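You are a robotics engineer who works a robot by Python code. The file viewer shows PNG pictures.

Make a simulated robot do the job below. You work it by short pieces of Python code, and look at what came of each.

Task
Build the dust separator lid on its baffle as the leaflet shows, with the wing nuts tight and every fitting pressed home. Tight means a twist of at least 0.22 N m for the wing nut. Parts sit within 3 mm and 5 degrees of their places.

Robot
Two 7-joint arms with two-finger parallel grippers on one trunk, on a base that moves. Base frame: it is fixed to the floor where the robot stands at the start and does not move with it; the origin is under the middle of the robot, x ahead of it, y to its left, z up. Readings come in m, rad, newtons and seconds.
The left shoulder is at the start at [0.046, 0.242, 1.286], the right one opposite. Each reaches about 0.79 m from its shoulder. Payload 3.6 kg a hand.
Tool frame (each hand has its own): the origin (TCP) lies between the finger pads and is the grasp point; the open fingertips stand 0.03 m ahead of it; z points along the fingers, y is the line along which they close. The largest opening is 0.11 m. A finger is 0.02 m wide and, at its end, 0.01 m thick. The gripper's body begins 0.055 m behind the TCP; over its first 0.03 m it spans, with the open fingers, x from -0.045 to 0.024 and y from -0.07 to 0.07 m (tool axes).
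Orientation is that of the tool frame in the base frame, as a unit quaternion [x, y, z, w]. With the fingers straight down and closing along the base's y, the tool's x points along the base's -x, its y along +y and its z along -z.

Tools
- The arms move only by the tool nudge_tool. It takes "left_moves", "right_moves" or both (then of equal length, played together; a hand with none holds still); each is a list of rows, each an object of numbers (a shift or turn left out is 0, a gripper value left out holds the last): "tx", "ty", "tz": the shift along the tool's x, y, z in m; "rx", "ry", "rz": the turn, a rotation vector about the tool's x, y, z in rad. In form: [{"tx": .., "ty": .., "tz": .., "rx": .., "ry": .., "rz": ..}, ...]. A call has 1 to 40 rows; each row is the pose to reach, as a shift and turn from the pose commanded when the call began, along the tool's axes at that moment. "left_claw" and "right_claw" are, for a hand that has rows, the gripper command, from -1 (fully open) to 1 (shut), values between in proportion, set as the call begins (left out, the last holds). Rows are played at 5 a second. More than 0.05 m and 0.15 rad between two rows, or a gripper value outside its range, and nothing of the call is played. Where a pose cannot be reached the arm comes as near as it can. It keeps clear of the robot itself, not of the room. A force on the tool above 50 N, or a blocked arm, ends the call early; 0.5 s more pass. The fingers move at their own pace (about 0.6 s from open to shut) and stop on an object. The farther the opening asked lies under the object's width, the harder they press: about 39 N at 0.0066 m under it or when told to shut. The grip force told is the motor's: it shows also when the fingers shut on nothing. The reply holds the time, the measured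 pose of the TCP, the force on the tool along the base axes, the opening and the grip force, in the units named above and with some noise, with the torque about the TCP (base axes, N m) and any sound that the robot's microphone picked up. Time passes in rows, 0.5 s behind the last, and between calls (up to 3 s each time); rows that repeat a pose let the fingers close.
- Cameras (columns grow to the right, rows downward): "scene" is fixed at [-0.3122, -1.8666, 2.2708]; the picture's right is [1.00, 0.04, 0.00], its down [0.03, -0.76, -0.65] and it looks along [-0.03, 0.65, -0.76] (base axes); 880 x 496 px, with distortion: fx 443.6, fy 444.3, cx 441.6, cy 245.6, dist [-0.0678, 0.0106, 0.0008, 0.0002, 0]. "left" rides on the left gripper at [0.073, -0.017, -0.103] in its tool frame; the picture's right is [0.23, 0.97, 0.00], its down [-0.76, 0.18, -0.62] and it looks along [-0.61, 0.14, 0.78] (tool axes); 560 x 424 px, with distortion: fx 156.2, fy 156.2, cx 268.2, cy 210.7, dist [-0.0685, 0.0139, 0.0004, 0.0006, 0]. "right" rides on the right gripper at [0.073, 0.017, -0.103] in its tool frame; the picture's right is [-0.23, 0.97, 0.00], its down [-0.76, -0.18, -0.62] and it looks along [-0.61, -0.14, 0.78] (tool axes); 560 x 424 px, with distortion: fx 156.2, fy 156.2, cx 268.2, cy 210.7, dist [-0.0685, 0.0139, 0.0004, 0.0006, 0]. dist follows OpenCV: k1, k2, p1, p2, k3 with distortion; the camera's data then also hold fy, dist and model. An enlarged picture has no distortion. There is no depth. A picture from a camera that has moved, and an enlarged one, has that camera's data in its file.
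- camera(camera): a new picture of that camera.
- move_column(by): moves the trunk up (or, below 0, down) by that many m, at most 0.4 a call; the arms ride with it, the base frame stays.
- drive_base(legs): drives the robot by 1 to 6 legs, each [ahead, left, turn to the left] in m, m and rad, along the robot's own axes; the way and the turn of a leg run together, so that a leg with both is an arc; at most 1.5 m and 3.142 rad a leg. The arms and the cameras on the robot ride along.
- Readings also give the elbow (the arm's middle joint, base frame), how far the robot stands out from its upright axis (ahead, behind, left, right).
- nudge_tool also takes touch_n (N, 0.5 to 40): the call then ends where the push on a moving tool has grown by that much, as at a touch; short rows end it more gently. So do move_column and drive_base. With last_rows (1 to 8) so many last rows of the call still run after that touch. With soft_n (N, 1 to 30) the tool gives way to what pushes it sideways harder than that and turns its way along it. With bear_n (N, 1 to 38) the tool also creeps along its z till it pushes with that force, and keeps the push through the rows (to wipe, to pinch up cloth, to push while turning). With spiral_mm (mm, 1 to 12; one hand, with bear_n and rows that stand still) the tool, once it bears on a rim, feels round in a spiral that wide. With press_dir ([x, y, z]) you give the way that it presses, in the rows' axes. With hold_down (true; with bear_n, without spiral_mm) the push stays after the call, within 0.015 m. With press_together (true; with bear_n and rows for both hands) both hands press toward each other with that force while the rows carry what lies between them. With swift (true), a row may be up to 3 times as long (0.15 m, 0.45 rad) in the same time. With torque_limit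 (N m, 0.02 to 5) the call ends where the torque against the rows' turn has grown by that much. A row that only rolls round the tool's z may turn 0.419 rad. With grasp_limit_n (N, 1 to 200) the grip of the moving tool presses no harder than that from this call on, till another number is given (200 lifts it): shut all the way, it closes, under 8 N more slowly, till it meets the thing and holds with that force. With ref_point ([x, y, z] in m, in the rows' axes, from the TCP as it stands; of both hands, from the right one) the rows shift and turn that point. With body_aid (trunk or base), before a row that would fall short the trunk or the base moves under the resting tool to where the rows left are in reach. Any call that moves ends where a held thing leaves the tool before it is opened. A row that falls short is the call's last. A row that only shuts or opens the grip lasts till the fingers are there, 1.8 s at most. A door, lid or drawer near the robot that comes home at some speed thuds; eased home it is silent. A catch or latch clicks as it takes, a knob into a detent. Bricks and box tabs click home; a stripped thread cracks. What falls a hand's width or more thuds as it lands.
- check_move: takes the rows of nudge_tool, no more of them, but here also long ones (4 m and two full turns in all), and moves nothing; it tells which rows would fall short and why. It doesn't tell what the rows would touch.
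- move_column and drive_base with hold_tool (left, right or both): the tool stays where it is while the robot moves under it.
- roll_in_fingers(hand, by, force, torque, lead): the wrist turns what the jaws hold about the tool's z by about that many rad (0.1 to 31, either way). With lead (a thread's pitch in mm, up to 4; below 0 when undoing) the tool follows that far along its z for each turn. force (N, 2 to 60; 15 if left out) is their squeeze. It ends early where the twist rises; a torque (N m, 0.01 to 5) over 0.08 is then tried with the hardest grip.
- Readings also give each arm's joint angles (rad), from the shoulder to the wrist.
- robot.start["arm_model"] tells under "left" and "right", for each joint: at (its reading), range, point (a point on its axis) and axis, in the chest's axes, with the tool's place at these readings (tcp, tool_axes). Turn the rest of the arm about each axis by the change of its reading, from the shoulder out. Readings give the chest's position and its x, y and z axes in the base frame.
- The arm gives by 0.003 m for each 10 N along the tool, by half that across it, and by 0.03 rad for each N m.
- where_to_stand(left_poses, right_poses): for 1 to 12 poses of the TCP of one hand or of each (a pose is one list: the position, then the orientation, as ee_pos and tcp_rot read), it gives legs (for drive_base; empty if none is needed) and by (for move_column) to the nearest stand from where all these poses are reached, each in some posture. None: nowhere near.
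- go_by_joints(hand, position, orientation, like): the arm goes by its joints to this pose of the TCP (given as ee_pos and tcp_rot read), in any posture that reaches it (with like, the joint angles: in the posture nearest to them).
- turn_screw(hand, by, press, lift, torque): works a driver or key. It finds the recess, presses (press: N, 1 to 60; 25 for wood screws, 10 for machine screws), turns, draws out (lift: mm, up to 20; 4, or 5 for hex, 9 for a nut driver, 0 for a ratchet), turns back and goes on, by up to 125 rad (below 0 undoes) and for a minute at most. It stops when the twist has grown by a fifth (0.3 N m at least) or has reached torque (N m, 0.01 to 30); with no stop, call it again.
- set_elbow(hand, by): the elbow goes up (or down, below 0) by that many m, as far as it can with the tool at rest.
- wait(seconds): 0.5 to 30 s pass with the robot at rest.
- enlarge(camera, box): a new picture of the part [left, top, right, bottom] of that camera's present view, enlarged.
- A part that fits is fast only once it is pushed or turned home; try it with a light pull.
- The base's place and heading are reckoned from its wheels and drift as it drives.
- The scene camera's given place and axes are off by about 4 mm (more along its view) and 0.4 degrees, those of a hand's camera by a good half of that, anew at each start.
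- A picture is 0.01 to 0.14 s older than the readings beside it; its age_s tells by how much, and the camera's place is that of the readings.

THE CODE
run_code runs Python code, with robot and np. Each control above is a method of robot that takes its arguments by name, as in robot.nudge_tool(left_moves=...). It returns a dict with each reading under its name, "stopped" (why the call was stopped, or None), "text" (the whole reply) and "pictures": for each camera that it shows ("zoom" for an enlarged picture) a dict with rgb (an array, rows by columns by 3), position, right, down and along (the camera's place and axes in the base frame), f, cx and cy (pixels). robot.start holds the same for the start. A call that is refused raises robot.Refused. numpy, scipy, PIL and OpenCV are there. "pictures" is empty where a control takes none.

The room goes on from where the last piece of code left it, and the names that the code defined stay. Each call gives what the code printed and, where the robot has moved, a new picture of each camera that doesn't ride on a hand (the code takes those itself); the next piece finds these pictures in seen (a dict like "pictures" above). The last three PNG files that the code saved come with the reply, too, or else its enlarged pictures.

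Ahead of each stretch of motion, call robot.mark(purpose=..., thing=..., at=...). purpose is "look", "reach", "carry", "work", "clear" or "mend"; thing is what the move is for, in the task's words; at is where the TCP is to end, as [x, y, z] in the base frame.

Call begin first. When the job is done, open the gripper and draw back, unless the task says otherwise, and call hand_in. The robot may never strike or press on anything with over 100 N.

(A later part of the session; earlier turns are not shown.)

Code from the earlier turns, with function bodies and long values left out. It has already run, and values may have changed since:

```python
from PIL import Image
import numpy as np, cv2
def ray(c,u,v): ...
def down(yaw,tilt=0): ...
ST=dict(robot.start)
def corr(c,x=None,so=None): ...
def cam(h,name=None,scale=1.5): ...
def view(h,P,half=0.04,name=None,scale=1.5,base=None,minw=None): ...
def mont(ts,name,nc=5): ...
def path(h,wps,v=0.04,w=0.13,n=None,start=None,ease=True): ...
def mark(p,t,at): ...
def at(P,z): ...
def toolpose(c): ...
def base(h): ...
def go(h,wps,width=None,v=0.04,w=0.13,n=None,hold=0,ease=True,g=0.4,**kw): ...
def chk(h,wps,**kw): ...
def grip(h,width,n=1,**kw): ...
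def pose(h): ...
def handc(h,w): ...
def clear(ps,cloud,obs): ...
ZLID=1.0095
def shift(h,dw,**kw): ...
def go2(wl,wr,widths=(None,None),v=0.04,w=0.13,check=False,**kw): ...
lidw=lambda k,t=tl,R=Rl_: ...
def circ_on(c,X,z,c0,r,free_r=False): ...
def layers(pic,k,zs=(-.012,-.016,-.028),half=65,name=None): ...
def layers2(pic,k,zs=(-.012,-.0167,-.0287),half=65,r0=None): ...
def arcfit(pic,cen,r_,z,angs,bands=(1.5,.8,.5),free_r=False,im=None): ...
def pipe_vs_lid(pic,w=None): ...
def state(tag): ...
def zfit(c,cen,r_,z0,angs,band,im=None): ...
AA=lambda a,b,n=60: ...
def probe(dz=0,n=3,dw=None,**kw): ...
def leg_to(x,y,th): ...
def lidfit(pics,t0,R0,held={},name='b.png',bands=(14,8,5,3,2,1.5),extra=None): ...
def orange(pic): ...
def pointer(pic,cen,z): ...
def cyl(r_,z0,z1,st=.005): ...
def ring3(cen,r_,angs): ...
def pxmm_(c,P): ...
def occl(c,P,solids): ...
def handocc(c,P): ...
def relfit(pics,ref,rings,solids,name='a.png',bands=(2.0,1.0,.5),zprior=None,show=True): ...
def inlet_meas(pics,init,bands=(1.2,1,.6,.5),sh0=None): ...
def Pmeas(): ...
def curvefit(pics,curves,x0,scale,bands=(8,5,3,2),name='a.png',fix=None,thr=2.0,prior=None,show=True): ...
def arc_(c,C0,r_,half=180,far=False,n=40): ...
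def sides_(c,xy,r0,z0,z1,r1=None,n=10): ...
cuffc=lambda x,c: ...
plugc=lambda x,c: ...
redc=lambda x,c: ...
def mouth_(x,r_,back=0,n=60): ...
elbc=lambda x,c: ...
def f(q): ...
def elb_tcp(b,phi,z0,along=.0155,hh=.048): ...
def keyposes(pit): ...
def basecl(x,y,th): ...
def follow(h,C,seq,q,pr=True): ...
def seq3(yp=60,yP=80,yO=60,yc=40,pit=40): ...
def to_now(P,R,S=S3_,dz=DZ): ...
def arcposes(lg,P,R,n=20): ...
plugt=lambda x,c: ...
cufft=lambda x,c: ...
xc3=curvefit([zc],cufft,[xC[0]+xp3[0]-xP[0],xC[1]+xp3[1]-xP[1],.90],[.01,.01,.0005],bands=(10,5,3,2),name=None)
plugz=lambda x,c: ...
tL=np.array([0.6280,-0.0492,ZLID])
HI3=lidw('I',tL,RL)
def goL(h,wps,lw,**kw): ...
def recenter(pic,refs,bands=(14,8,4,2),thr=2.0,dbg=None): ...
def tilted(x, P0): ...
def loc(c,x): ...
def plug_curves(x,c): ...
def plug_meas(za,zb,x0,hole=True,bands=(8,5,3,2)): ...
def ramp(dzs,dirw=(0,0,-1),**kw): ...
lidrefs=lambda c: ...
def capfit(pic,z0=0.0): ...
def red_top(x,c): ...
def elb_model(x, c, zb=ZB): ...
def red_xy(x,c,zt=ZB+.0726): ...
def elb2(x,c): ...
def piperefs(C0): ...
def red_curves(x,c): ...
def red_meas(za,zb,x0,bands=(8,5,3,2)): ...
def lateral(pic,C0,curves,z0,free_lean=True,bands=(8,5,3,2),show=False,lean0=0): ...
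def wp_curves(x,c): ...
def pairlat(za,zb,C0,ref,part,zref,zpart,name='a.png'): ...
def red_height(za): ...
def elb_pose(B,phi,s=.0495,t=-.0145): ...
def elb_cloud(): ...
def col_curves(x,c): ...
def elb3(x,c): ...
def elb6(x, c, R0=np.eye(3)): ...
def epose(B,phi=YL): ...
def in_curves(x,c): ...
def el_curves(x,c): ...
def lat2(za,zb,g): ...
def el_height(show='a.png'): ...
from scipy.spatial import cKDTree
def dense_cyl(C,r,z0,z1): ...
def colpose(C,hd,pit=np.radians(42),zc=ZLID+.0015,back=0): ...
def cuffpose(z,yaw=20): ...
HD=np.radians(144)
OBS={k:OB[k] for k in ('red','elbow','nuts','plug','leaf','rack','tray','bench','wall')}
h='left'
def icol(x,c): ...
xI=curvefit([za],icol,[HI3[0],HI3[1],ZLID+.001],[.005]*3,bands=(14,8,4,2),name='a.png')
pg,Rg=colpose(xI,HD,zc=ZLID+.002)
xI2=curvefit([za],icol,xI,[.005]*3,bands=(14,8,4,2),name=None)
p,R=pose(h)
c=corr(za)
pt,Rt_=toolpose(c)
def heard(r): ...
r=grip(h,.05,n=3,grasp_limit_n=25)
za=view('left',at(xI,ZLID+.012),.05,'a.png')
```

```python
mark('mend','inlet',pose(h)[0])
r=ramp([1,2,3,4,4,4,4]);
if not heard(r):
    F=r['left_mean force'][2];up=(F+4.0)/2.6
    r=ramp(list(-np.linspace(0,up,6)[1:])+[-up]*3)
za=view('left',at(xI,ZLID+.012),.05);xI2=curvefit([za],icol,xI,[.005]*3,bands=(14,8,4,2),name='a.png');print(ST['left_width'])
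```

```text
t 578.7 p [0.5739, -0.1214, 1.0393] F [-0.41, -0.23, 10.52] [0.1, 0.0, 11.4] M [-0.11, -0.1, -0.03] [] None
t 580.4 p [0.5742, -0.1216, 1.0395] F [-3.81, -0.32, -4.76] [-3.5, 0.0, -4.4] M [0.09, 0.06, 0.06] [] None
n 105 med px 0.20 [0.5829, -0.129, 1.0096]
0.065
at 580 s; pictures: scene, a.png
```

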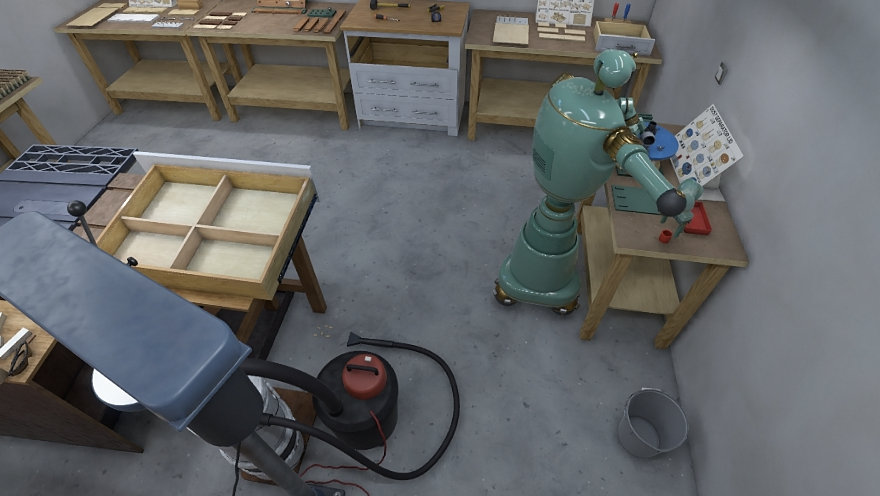

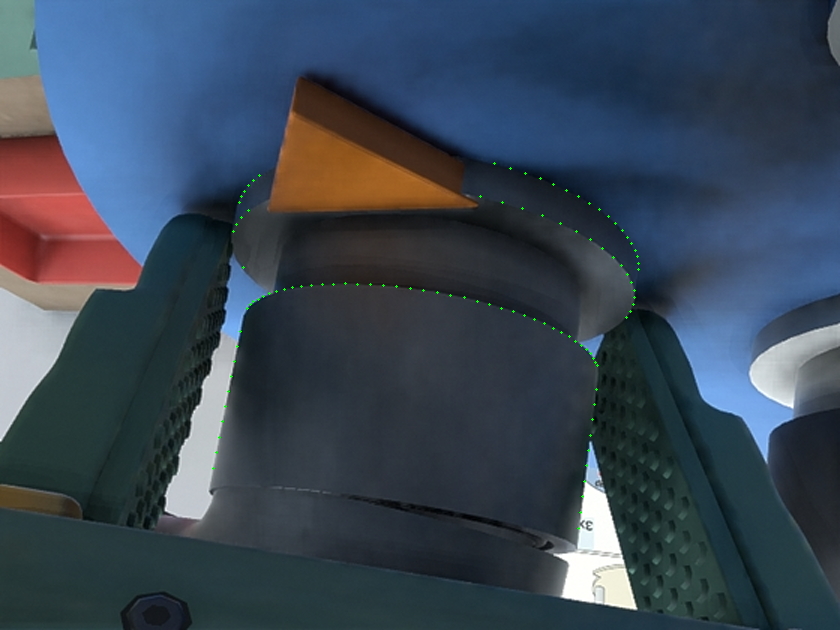

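```python
mark('clear','inlet',pose(h)[0])
r=ramp([.7,1.4,1.4,1.4],dirw=(-.2,0,-1))
if not heard(r): r=grip(h,.074,n=3);print(heard(r))
# measure the cuff from the right hand, which already stands over it
zc=view('right',xc3-[0,0,.01],.04)
xc=curvefit([zc],lambda x,c:cufft(x,c)+sides_(c,x[:2],.0224,x[2]-.036,x[2]-.004,n=8)+[arc_(c,[x[0],x[1],x[2]-.04],.0224,60)],xc3,[.005]*3,bands=(20,12,6,3,2),name='a.png')
print(xc-xc3,pose('right')[0],base('right')[0])
```

```text
t 581.3 p [0.5741, -0.1215, 1.0394] F [-1.4, -2.08, 0.62] [-1.7, -1.3, 0.7] M [0.03, -0.01, 0.06] [] None
left t 582.3 p [ 0.5742 -0.1216  1.0387] z [ 0.542 -0.397 -0.741] yaw -36.1 w 0.0741 grip 0.1 F [0.9, 0.1, 0.4] M [0.02, 0.03, -0.03] q [ 0.83  0.49 -1.    2.29  1.24 -1.69  0.93]
[]
n 176 med px 0.22 [0.6052, -0.5749, 0.9005]
[0.00017755 0.00060003 0.00070224] [ 0.60219511 -0.57566005  0.95555251] [ 0.60219511 -0.57566005  0.95555251]
at 582 s; pictures: scene, a.png
```

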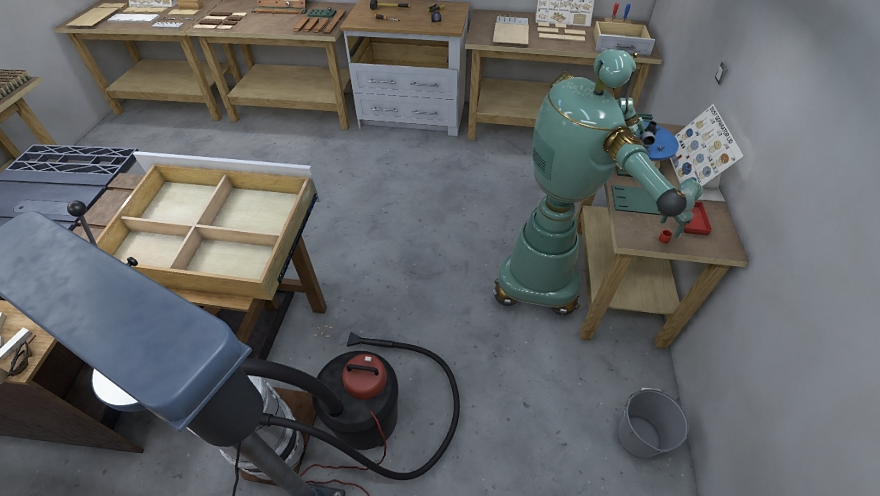

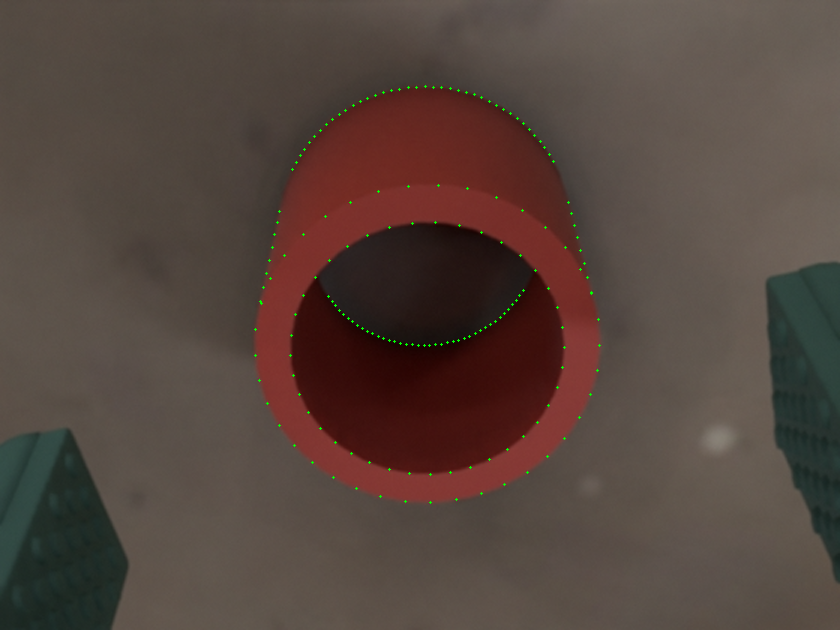

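```python
pLl,RLl=base('left');LOOK=(np.array([.518,.072,1.11]),down(np.radians(-50),np.radians(54)))
wl=[(pLl-.025*RLl[:,2],RLl),(pLl-.052*RLl[:,2],RLl),(np.array([.515,.0,1.106]),down(np.radians(-47),np.radians(47))),LOOK]
pc=at(xc,.901);wr=[(at(pc,.93),down(np.radians(20))),(pc,down(np.radians(20)))]
t,pl_,pr_=go2(wl,wr,check=True,v=.03);print(t,len(pl_))
cl=clear(pl_,handc('left',.074),OBS);print('L',cl)
if 'every row' in t and min(cl.values())>.002:
    mark('reach','red cuff',pc)
    r=go2(wl,wr,widths=(None,.062),v=.03);print(heard(r))
    zc=view('right',xc-[0,0,.01],.04)
    xc2=curvefit([zc],lambda x,c:cufft(x,c)[:2]+[arc_(c,[x[0],x[1],x[2]-.04],.0224,55)],xc,[.005]*3,bands=(20,12,6,3,2),name='a.png')
    p,R=pose('right');print(R.T@(xc2-p));cam('left','b.png')
```

```text
every row is in reach 9
L {'red': 0.003, 'elbow': 0.007, 'nuts': 0.03, 'plug': 0.058, 'leaf': 0.249, 'rack': 0.17, 'tray': 0.295, 'bench': 0.215, 'wall': 0.391}
left t 584.6 p [0.5179 0.0714 1.1108] z [ 0.523 -0.616 -0.589] yaw -49.8 w 0.0742 grip 0.0 F [0.5, -0.3, -0.2] M [0.01, -0.01, 0.02] q [ 0.45  1.16 -0.3   2.24  2.06 -1.21 -0.16]
right t 584.6 p [ 0.6062 -0.5746  0.899 ] z [-0.005  0.002 -1.   ] yaw 20.0 w 0.0624 grip 0.1 F [-0.1, 0.2, 0.1] M [0.0, -0.01, -0.03] q [ 1.24  1.63 -1.8   2.17  1.52 -1.21  0.96]
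[]
n 118 med px 0.00 [0.6057, -0.5748, 0.9]
[ 5.20521166e-04  9.78263046e-06 -1.07949117e-03]
at 585 s; pictures: scene, a.png, b.png
```

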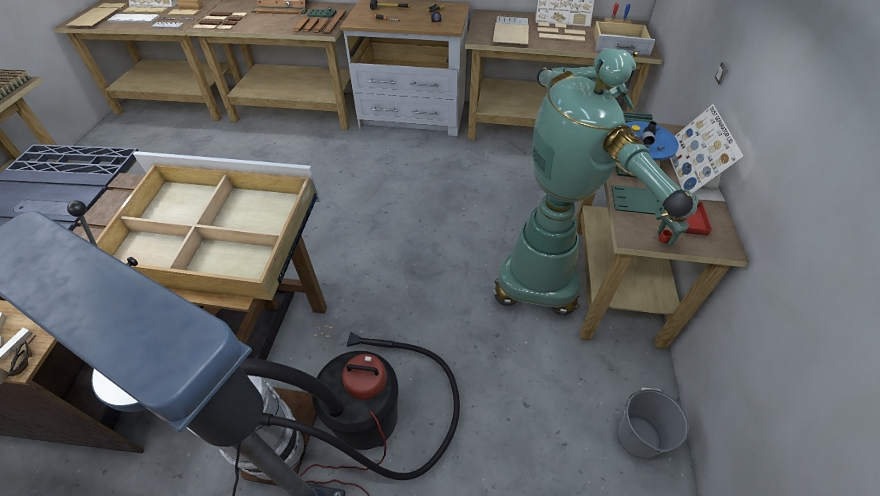

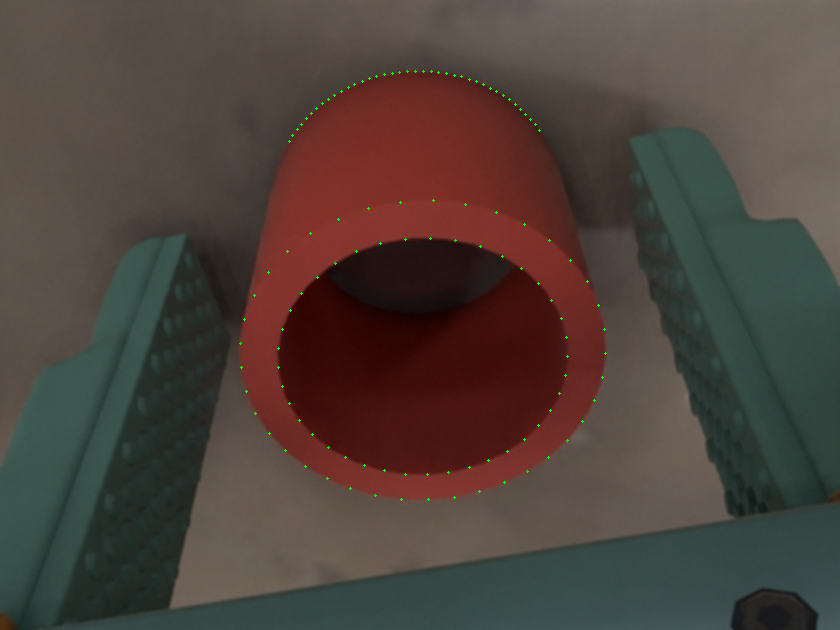

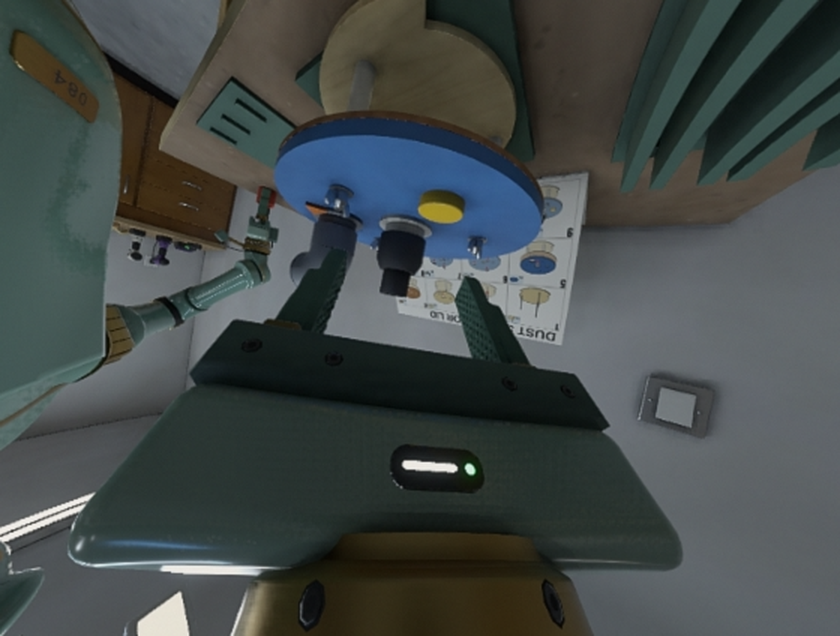

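```python
h='right'
r=grip(h,.03,n=3,grasp_limit_n=25)
zc=view('right',xc-[0,0,.01],.04)
xc2=curvefit([zc],lambda x,c:[tilted(x,P) for P in [arc_(loc(c,x),[0,0,0],.0224),arc_(loc(c,x),[0,0,0],.0178),arc_(loc(c,x),[0,0,-.04],.0224,55),arc_(loc(c,x),[0,0,-.04],.0178,35,far=True)]],np.r_[xc2,0,0],[.005]*3+[.02]*2,bands=(12,6,3,2),name='a.png')
pt,Rt_=toolpose(corr(zc));ax=np.array([xc2[3],xc2[4],1.]);TC=Rt_.T@(xc2[:3]-.04*ax-pt);AC=Rt_.T@ax;print('bottom in tool',TC,'axis',AC)
def cpose(B,yaw=42):
    R=down(np.radians(yaw));return np.array(B)-R@TC,R
O3=tL+[.0015,-.0012,0];p0,R0=base(h)
wps=[(p0+[.006,0,.045],R0),(np.array([.68,-.50,1.02]),down(np.radians(24))),(np.array([.73,-.30,1.135]),down(np.radians(32))),(np.array([.69,-.13,1.17]),down(np.radians(39))),cpose(at(O3,1.126)),cpose(at(O3,1.110))]
chk(h,wps);ps=path(h,wps,start=base(h));CC=TC+cyl(.0224,-.04,0)
print(len(ps),clear(ps[1:],np.r_[handc(h,.045),CC],OBS))
pl_,Rl_=pose('left');print('hands',clear(ps+[cpose(at(O3,1.0688))],handc(h,.07),{'l':cKDTree(pl_+handc('left',.074)@Rl_.T)}),clear([cpose(at(O3,1.0688))],handc(h,.065),OBS));chk(h,wps+[cpose(at(O3,1.0688))])
```

```text
right t 585.9 p [ 0.6064 -0.5745  0.8985] z [-0.006  0.002 -1.   ] yaw 19.9 w 0.044 grip 22.2 F [-0.2, -0.2, 0.6] M [-0.02, 0.0, 0.0] q [ 1.23  1.63 -1.8   2.17  1.52 -1.21  0.97]
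n 148 med px 0.02 [0.6057, -0.5754, 0.9, -0.0004, -0.0026]
bottom in tool [0.00080063 0.00205142 0.03797897] axis [ 0.00683158  0.00470044 -0.99996912]
every row is in reach
20 {'red': 0.012, 'elbow': 0.055, 'nuts': 0.091, 'plug': 0.099, 'leaf': 0.145, 'rack': 0.259, 'tray': 0.077, 'bench': 0.057, 'wall': 0.166}
hands {'l': 0.082} {'red': 0.009, 'elbow': 0.054, 'nuts': 0.051, 'plug': 0.06, 'leaf': 0.224, 'rack': 0.227, 'tray': 0.335, 'bench': 0.302, 'wall': 0.285}
every row is in reach
at 586 s; pictures: scene, a.png
```

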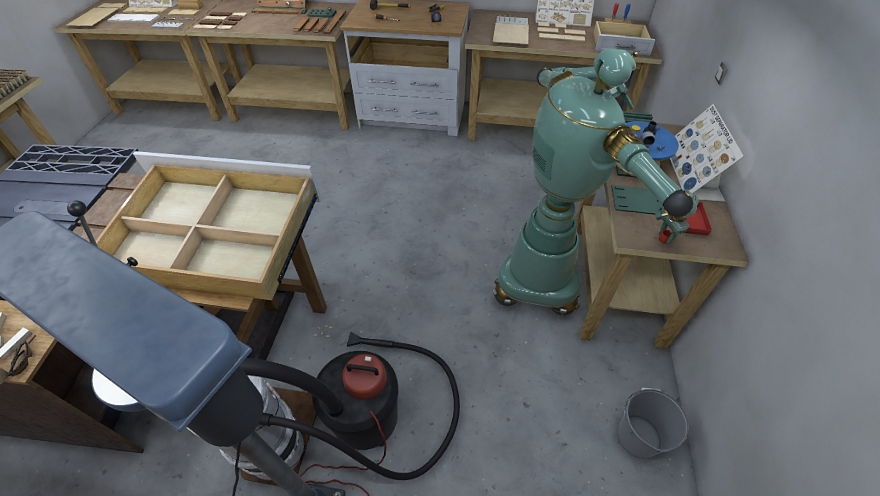

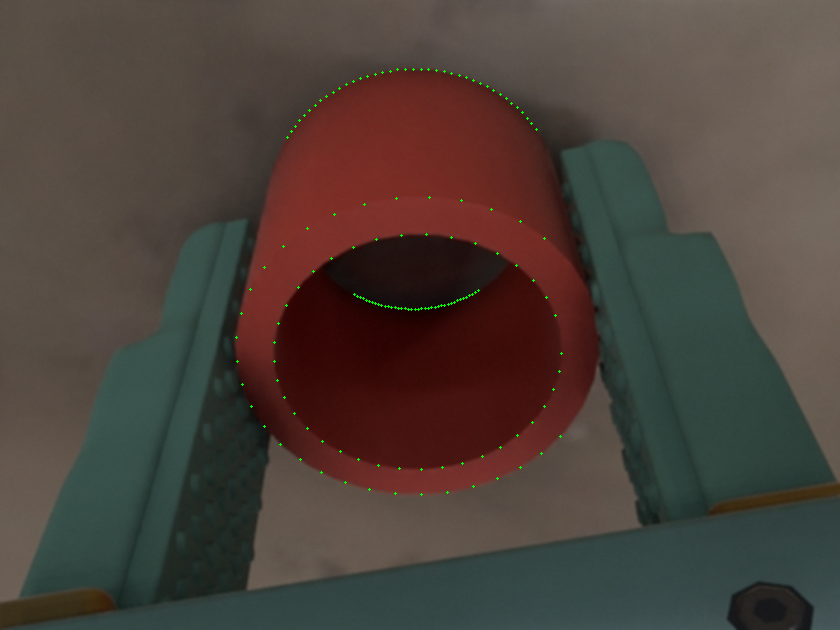

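```python
p,R=pose(h);TC=R.T@(xc2[:3]-.04*ax-p);AC=R.T@ax;print(TC,AC)
wps=wps[:4]+[cpose(at(O3,1.126)),cpose(at(O3,1.108))]
mark('carry','red cuff',wps[-1][0])
r=go(h,wps);print(heard(r))
za=view('left',at(tL,1.10),.045,'a.png');zb=view('right',at(O3,1.095),.05,'b.png');cam('right','c.png')
```

```text
[ 0.00073478 -0.00062831  0.03858574] [ 0.00637664  0.00150513 -0.99998204]
right t 590.4 p [ 0.6308 -0.0502  1.146 ] z [-0.002 -0.001 -1.   ] yaw 41.9 w 0.0438 grip 22.6 F [-0.1, 0.2, -0.4] M [-0.01, -0.01, -0.03] q [ 1.86  0.   -1.58  1.29  2.42 -1.98  1.55]
[]
at 590 s; pictures: scene, a.png, b.png, c.png
```

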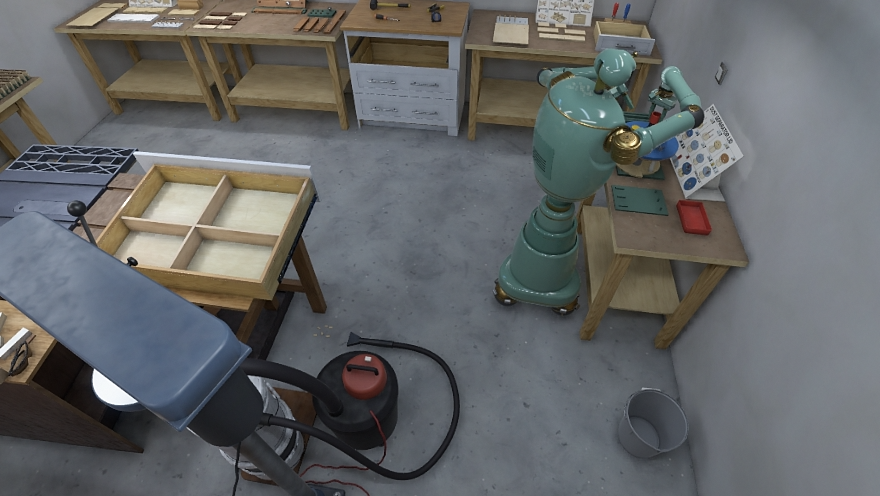

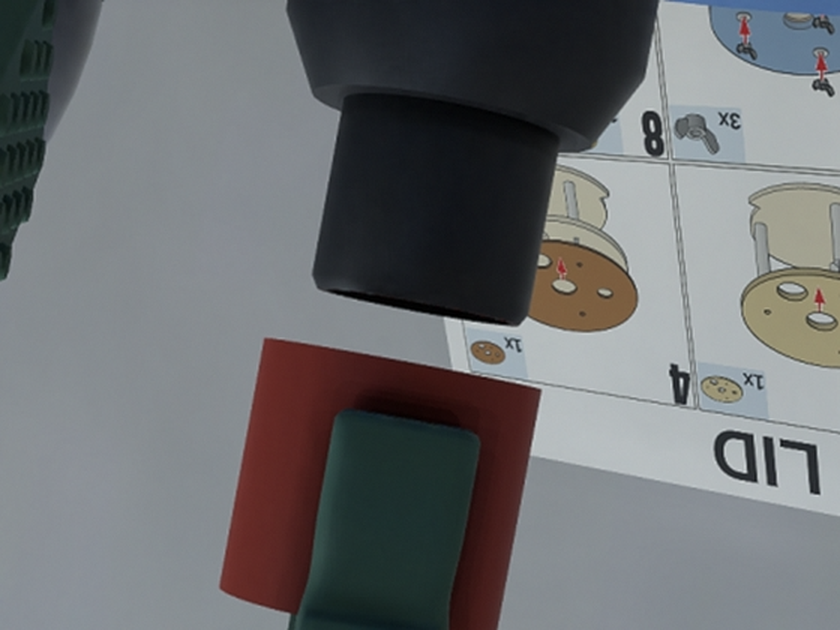

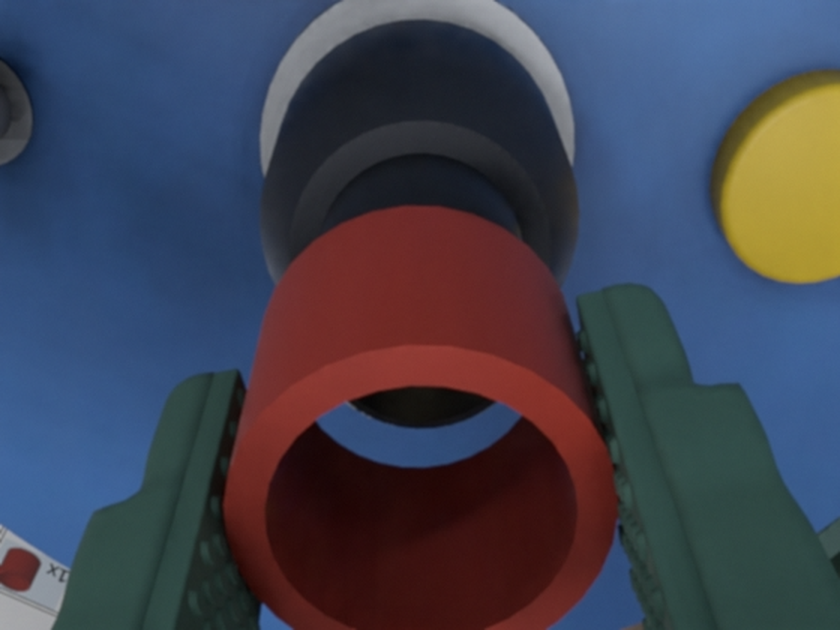

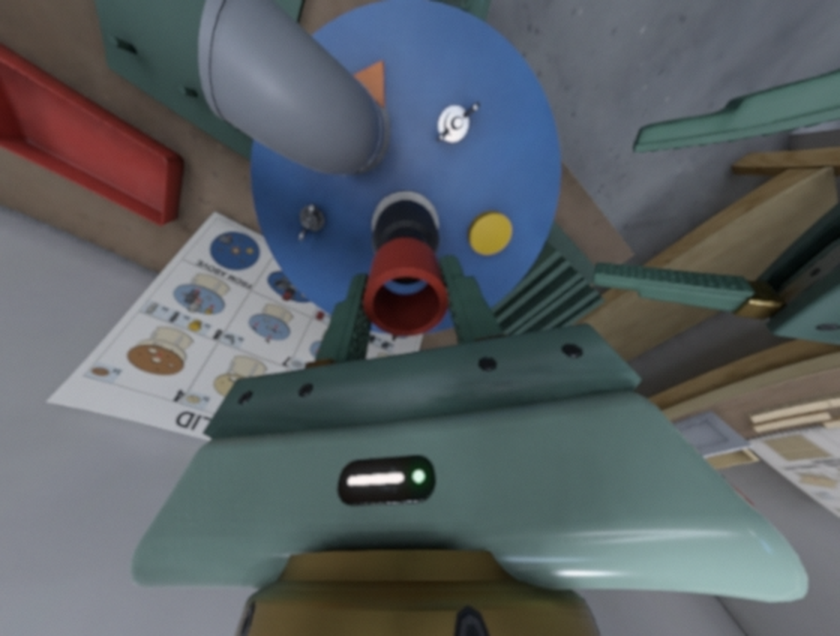

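```python
def sp_curves(x,c):   # x: top of the reducer's spigot
    l=loc(c,x)
    if c['name']=='left': L=sides_(l,[0,0],.0175,-.027,-.004,n=16)+[arc_(l,[0,0,-.0304],.0175,65)]+sides_(l,[0,0],.0286,-.068,-.048,n=8)
    else: L=[arc_(l,[0,0,-.0726],.0286,60),arc_(l,[0,0,-.0304],.0225,60),arc_(l,[0,0,-.0304],.0175,50)]
    return [tilted(x,P) for P in L]
def cf_curves(x,c):
    l=loc(c,x)
    if c['name']=='left': L=sides_(l,[0,0],.0224,.002,.036,n=20)+[arc_(l,[0,0,0],.0224,70)]
    else: L=[arc_(l,[0,0,0],.0224,55),arc_(l,[0,0,.04],.0224,80),arc_(l,[0,0,.04],.0178,85)]
    return [tilted(x,P) for P in L]
def lat3(za,zb,g):
    out=[];ims=[]
    for pic,C0,z0 in ((za,tL,1.1),(zb,O3,1.099)):
        fl=pic['name']=='left'
        xa,n=lateral(pic,C0,sp_curves,z0,fl,show=True,bands=(14,8,4,2));i1=curvefit.ims[0]
        xb,n=lateral(pic,C0+xa[0]*n,cf_curves,xa[1]+g,fl,show=True,bands=(14,8,4,2));ims.append(np.maximum(i1,curvefit.ims[0]))
        print(pic['name'],'dir %.0f off %.2f dz %.2f lean %.2f ref %.2f'%(np.degrees(np.arctan2(n[1],n[0])),xb[0]*1e3,(xb[1]-xa[1])*1e3,np.degrees(xb[2]),np.degrees(xa[2])));out.append((n[:2],xb[0]))
    d=np.linalg.solve(np.array([o_[0] for o_ in out]),[o_[1] for o_ in out]);print('xy',d*1e3);mont(ims,'a.png',2);return d
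d=lat3(za,zb,.009)
```

```text
n 73 med px 0.12 [0.0, 1.0995, -0.0059]
n 80 med px 0.23 [0.0004, 1.1081, -0.0019]
left dir -135 off 0.38 dz 8.54 lean -0.11 ref -0.34
n 118 med px 0.21 [-0.0004, 1.1014, -0.0]
n 109 med px 0.22 [0.001, 1.1081, 0.0]
right dir -59 off 0.98 dz 6.66 lean 0.00 ref -0.00
xy [ 0.38520238 -0.91469191]
at 590 s; pictures: a.png
```

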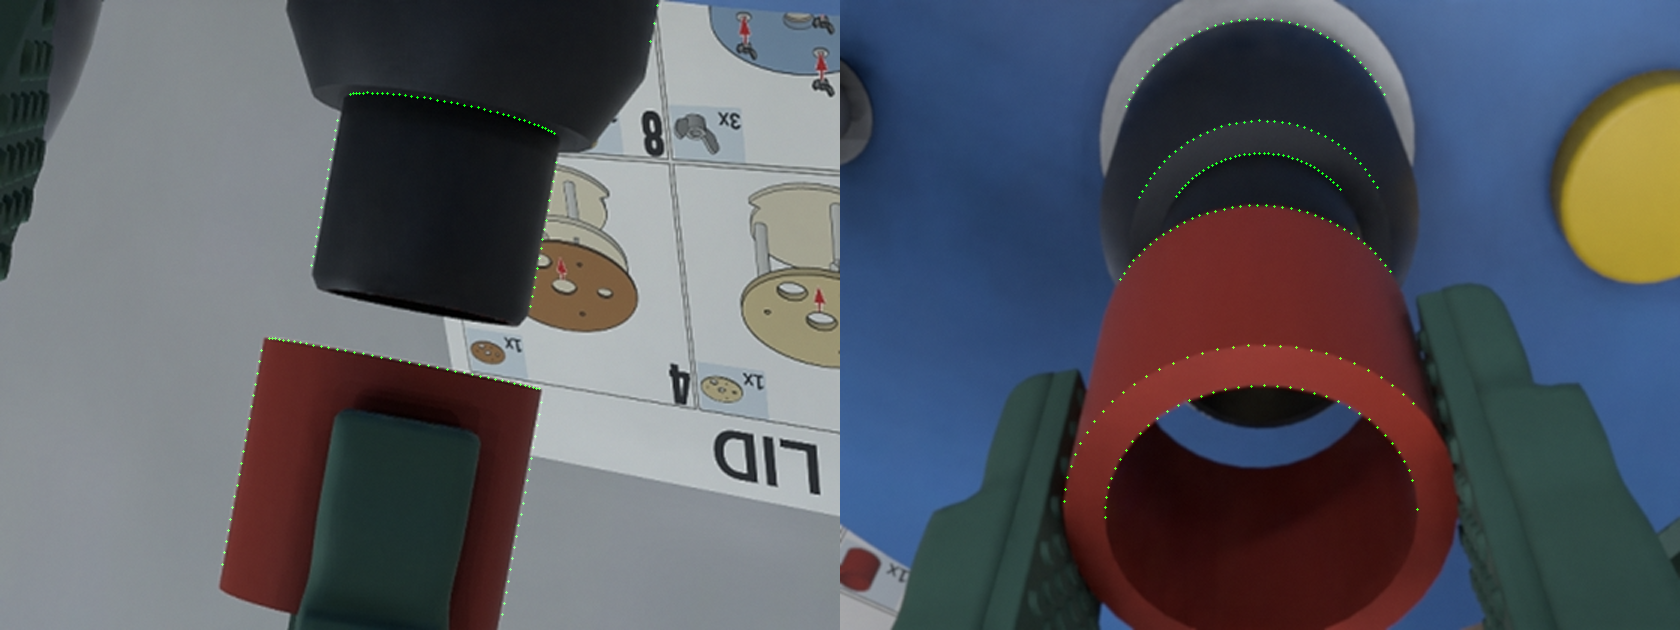

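```python
pb,Rb=base(h);zS=pose(h)[0][2]-.0389;dx=np.r_[-d,0]
mark('work','red cuff',at(pb+dx,zS))
r=go(h,[(pb+dx-[0,0,.005],Rb),(pb+dx-[0,0,.036],Rb)],v=.005,touch_n=3,g=0,hold=2);print(heard(r),r['stopped'],r.get('right_mean force'),'to seat',(pose(h)[0][2]-zS)*1e3)
def cuff_h(g,name='a.png'):
    za=view('left',at(tL,1.06),.055)
    ref=lambda x,c:[tilted(x,P) for P in (lambda l:sides_(l,[0,0],.0286,-.068,-.048,n=10)+[arc_(l,[0,0,-.0726],.0286,75)])(loc(c,x))]
    xa,n=lateral(za,tL,ref,1.0995,True,show=True);i1=curvefit.ims[0]
    xb,n=lateral(za,tL+xa[0]*n,cf_curves,xa[1]-.0304+g,True,show=True,bands=(10,6,3,2));i2=curvefit.ims[0]
    xw,n=lateral(za,tL,lambda x,c:[tilted(x,P) for P in (lambda l:[arc_(l,[0,0,.005],.033,100)[:18],arc_(l,[0,0,0],.033,75)[:14]])(loc(c,x))],ZLID,False,show=True)
    Image.fromarray(np.maximum(np.maximum(i1,i2),curvefit.ims[0])).save(name)
    print('cuff over shoulder %.2f mm, lateral %.2f, lean %.2f; reducer bottom %.4f, collar %.4f'%((xb[1]-xa[1]+.0304)*1e3,xb[0]*1e3,np.degrees(xb[2]-xa[2]),xa[1]-.0726,xw[1]))
cuff_h(pose(h)[0][2]-zS)
```

```text
right t 592.2 p [ 0.6303 -0.0485  1.1253] z [-0.002 -0.003 -1.   ] yaw 42.0 w 0.0438 grip 21.9 F [1.5, -1.7, 0.0] M [-0.03, -0.03, -0.04] q [ 1.82 -0.   -1.6   1.3   2.36 -1.94  1.54]
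  >> ["stopped in row 7 (right hand): the force on the tool changed by as much as was asked; the commanded pose now lies on the row's line, as far along as the tool got"]
[] stopped in row 7 (right hand): the force on the tool changed by as much as was asked; the commanded pose now lies on the row's line, as far along as the tool got None to seat 18.197054250229883
n 60 med px 0.20 [-0.0003, 1.1, -0.0051]
n 68 med px 0.23 [0.0, 1.0868, -0.0043]
n 27 med px 0.14 [0.0003, 1.0103, 0.0]
cuff over shoulder 17.24 mm, lateral 0.03, lean 0.04; reducer bottom 1.0274, collar 1.0103
at 592 s; pictures: scene, a.png
```

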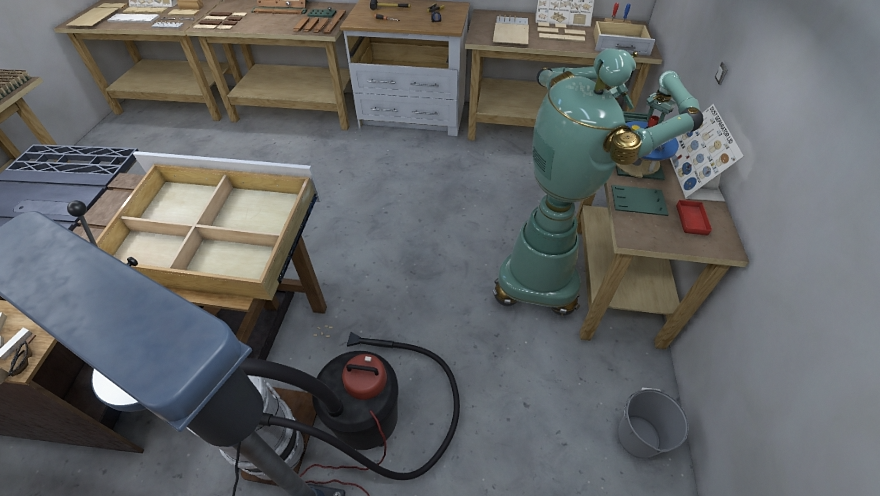

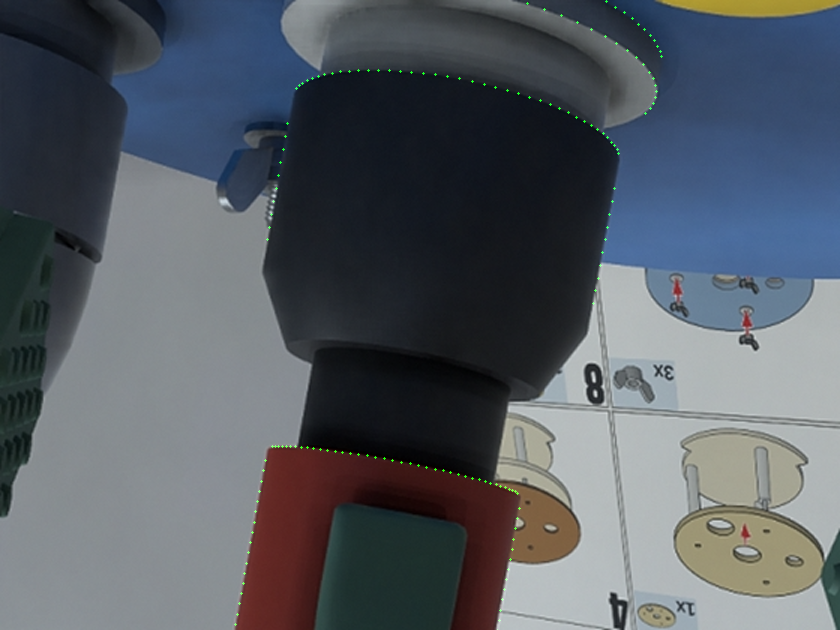

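```python
zS=pose(h)[0][2]-.0174
r=ramp([3,6,9,12,14.5,15.5,15.5,15.5,15.5],dirw=(.022,-.026,-1),touch_n=6);print(heard(r),'to seat',(pose(h)[0][2]-zS)*1e3)
cuff_h(.002)
```

```text
t 594.2 p [0.6299, -0.0479, 1.1101] F [-0.08, -0.29, -0.38] [0.1, -0.9, -0.5] M [-0.01, -0.01, 0.02] ['heard: pop'] None
['heard: pop'] to seat 1.8826795750370717
n 60 med px 0.22 [-0.0003, 1.0998, -0.0034]
n 80 med px 0.25 [0.0004, 1.0709, -0.0039]
n 27 med px 0.04 [0.0002, 1.0102, 0.0]
cuff over shoulder 1.50 mm, lateral 0.42, lean -0.03; reducer bottom 1.0272, collar 1.0102
at 594 s; pictures: scene, a.png
```

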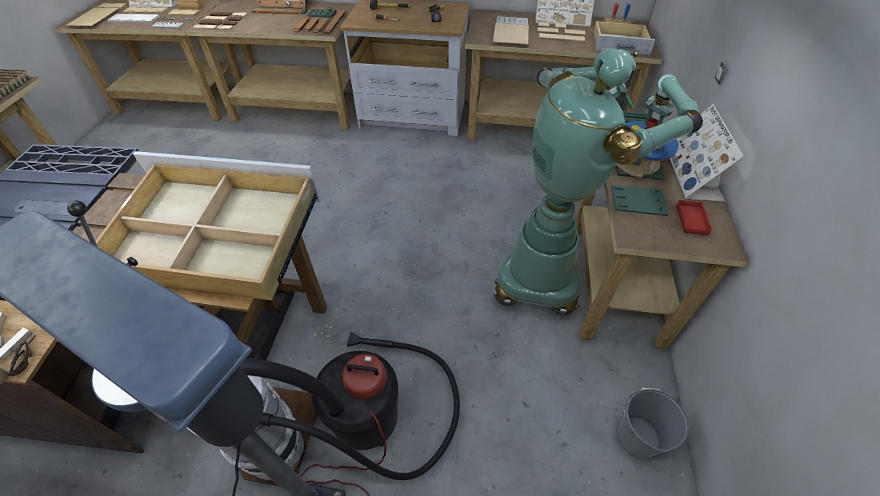

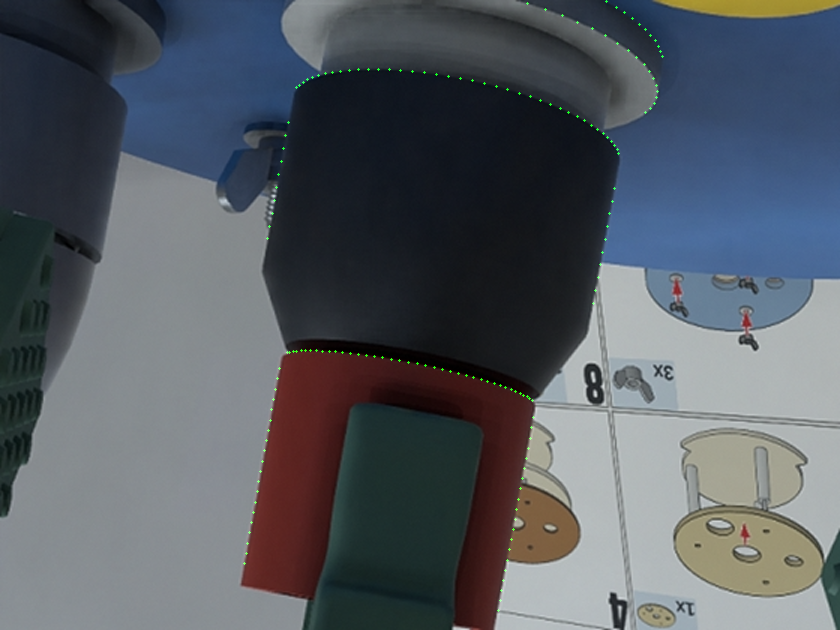

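```python
r=ramp([.6,1.2,1.7,2.2,2.7,3.2,3.2,3.2,3.2]);cuff_h(0.)
```

```text
t 596.2 p [0.6311, -0.048, 1.1073] F [0.82, 0.06, 1.09] [0.5, -0.5, 1.3] M [-0.05, 0.01, 0.03] [] None
n 60 med px 0.18 [0.0001, 1.0999, -0.0021]
n 80 med px 0.23 [0.0004, 1.0689, -0.003]
n 27 med px 0.04 [0.0005, 1.0103, 0.0]
cuff over shoulder -0.59 mm, lateral 0.38, lean -0.05; reducer bottom 1.0273, collar 1.0103
at 596 s; pictures: scene, a.png
```

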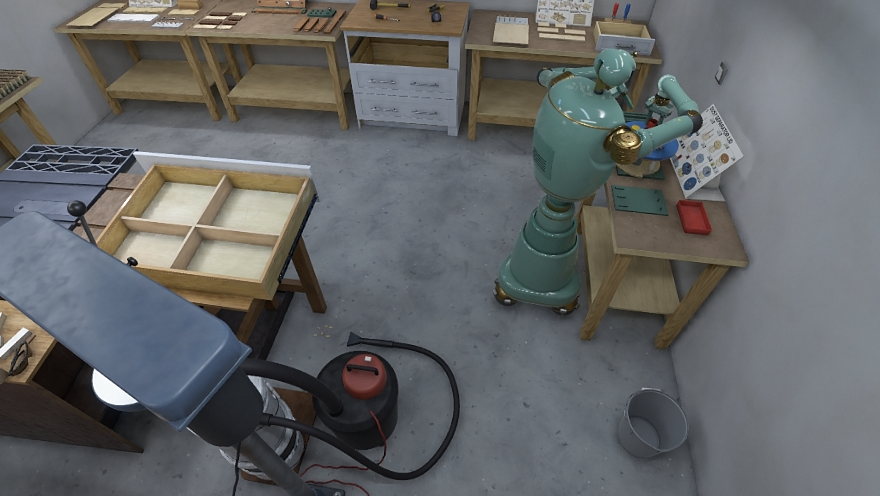

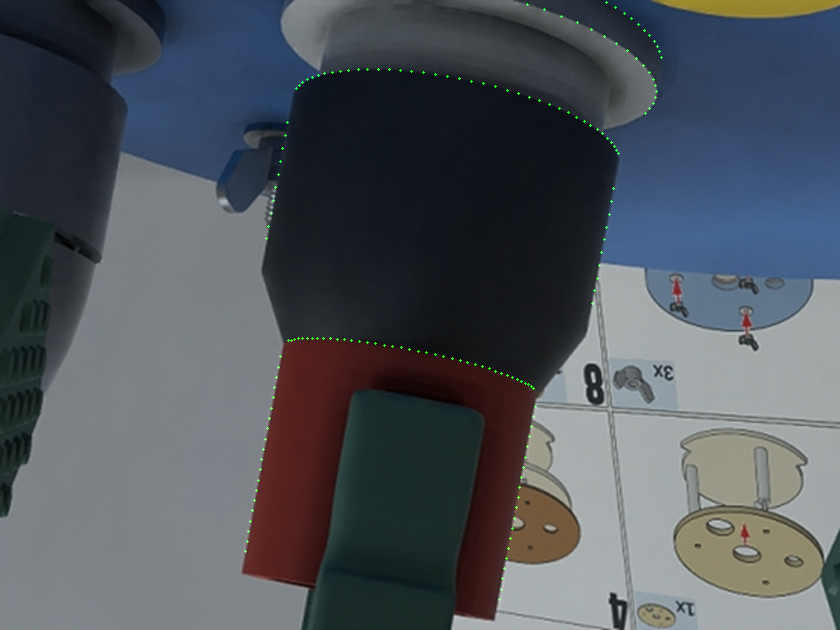

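```python
r=ramp([.5,1,1.5,2,2.5,2.5,2.5,2.5]);cuff_h(-.0005)
```

```text
t 597.8 p [0.6313, -0.0482, 1.1074] F [2.62, -1.16, 8.09] [1.4, -1.0, 8.2] M [-0.07, -0.02, 0.0] ['heard: snap'] None
n 60 med px 0.21 [-0.0002, 1.0997, -0.0038]
n 80 med px 0.27 [0.0001, 1.0689, 0.0002]
n 27 med px 0.02 [0.0002, 1.0101, 0.0]
cuff over shoulder -0.41 mm, lateral 0.12, lean 0.23; reducer bottom 1.0271, collar 1.0101
at 598 s; pictures: scene, a.png
```

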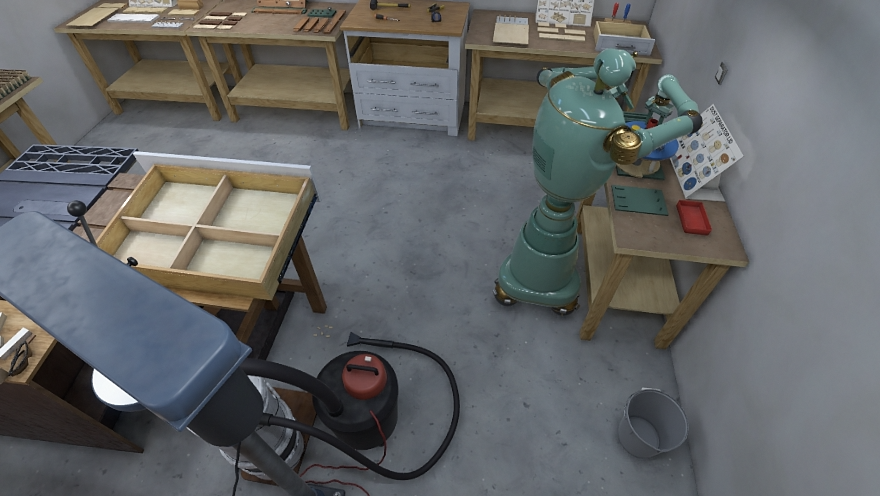

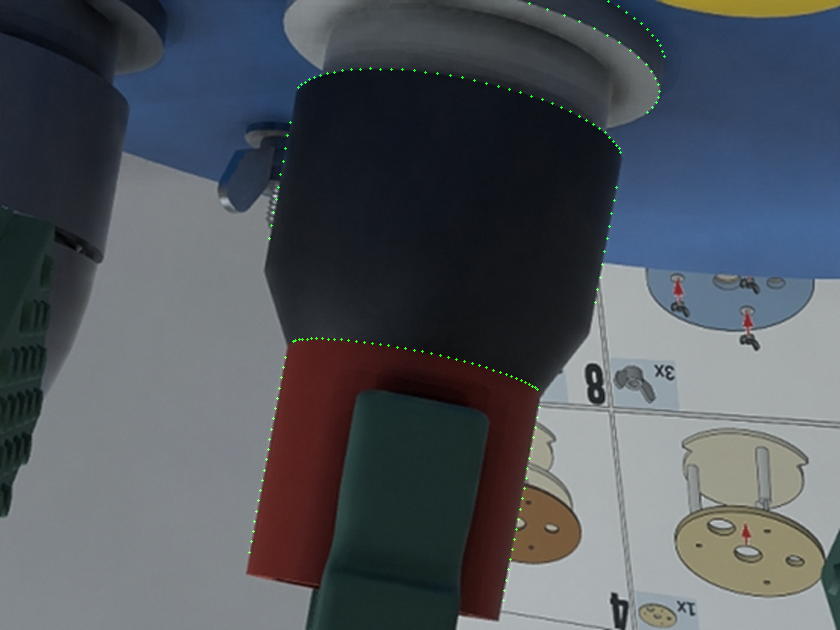

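```python
r=ramp([-1,-2,-3,-3.8,-4.4,-5,-5,-5,-5]);cuff_h(-.0005)
z=view('left',at(tL,1.02),.045,'b.png')
```

```text
t 599.7 p [0.6299, -0.0505, 1.1086] F [0.86, -0.02, -1.58] [1.0, -1.1, -1.5] M [-0.02, -0.1, 0.07] [] None
n 60 med px 0.24 [0.0, 1.1009, -0.0034]
n 80 med px 0.26 [0.0001, 1.0701, 0.0001]
n 29 med px 0.17 [0.0005, 1.0114, 0.0]
cuff over shoulder -0.41 mm, lateral 0.12, lean 0.20; reducer bottom 1.0283, collar 1.0114
at 600 s; pictures: scene, a.png, b.png
```

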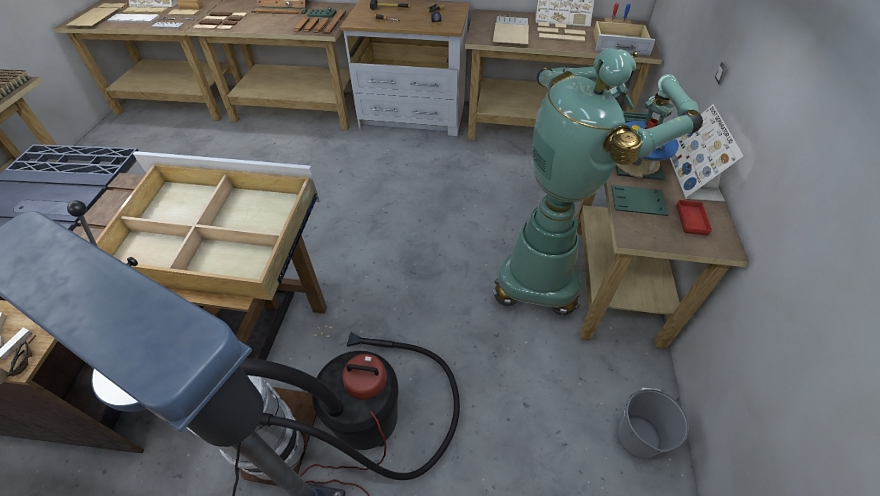

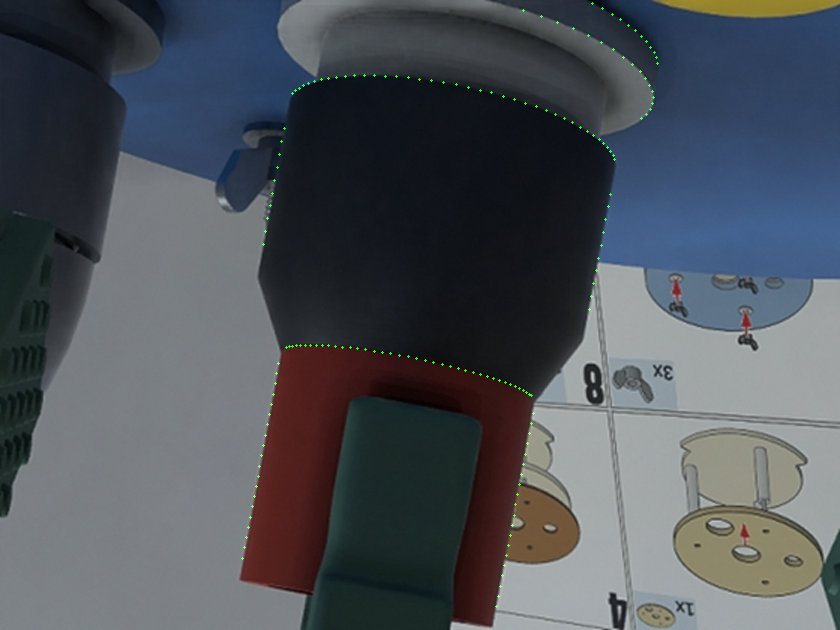

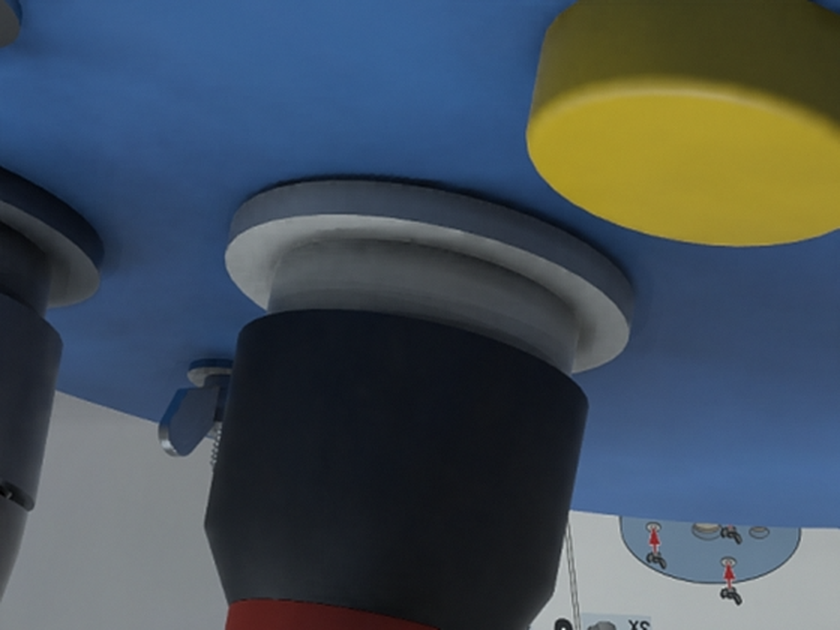

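```python
mark('clear','red cuff',pose(h)[0]-[0,0,.0013])
r=ramp([.8,1.6,2.2,2.2,2.2,2.2]);F=r['right_mean force']
if not heard(r) and abs(F[2])<3: r=grip(h,.066,n=3);print(heard(r))
cuff_h(-.0005)
ze=view('right',at(HI3,1.07)+[0,-.015,0],.075,'b.png')
```

```text
t 601.0 p [0.6303, -0.0494, 1.107] F [1.92, -0.79, 1.33] [1.3, -0.1, 1.5] M [-0.09, -0.11, 0.03] [] None
right t 602.0 p [ 0.6302 -0.0486  1.1075] z [ 0.002 -0.005 -1.   ] yaw 42.0 w 0.0659 grip 0.1 F [-0.4, 0.9, 0.7] M [0.03, 0.03, 0.0] q [ 1.79 -0.   -1.61  1.31  2.32 -1.91  1.53]
[]
n 60 med px 0.17 [-0.0006, 1.0999, -0.0069]
n 80 med px 0.27 [0.0002, 1.069, -0.0026]
n 27 med px 0.04 [0.0001, 1.0102, 0.0]
cuff over shoulder -0.47 mm, lateral 0.15, lean 0.25; reducer bottom 1.0273, collar 1.0102
at 602 s; pictures: scene, a.png, b.png
```

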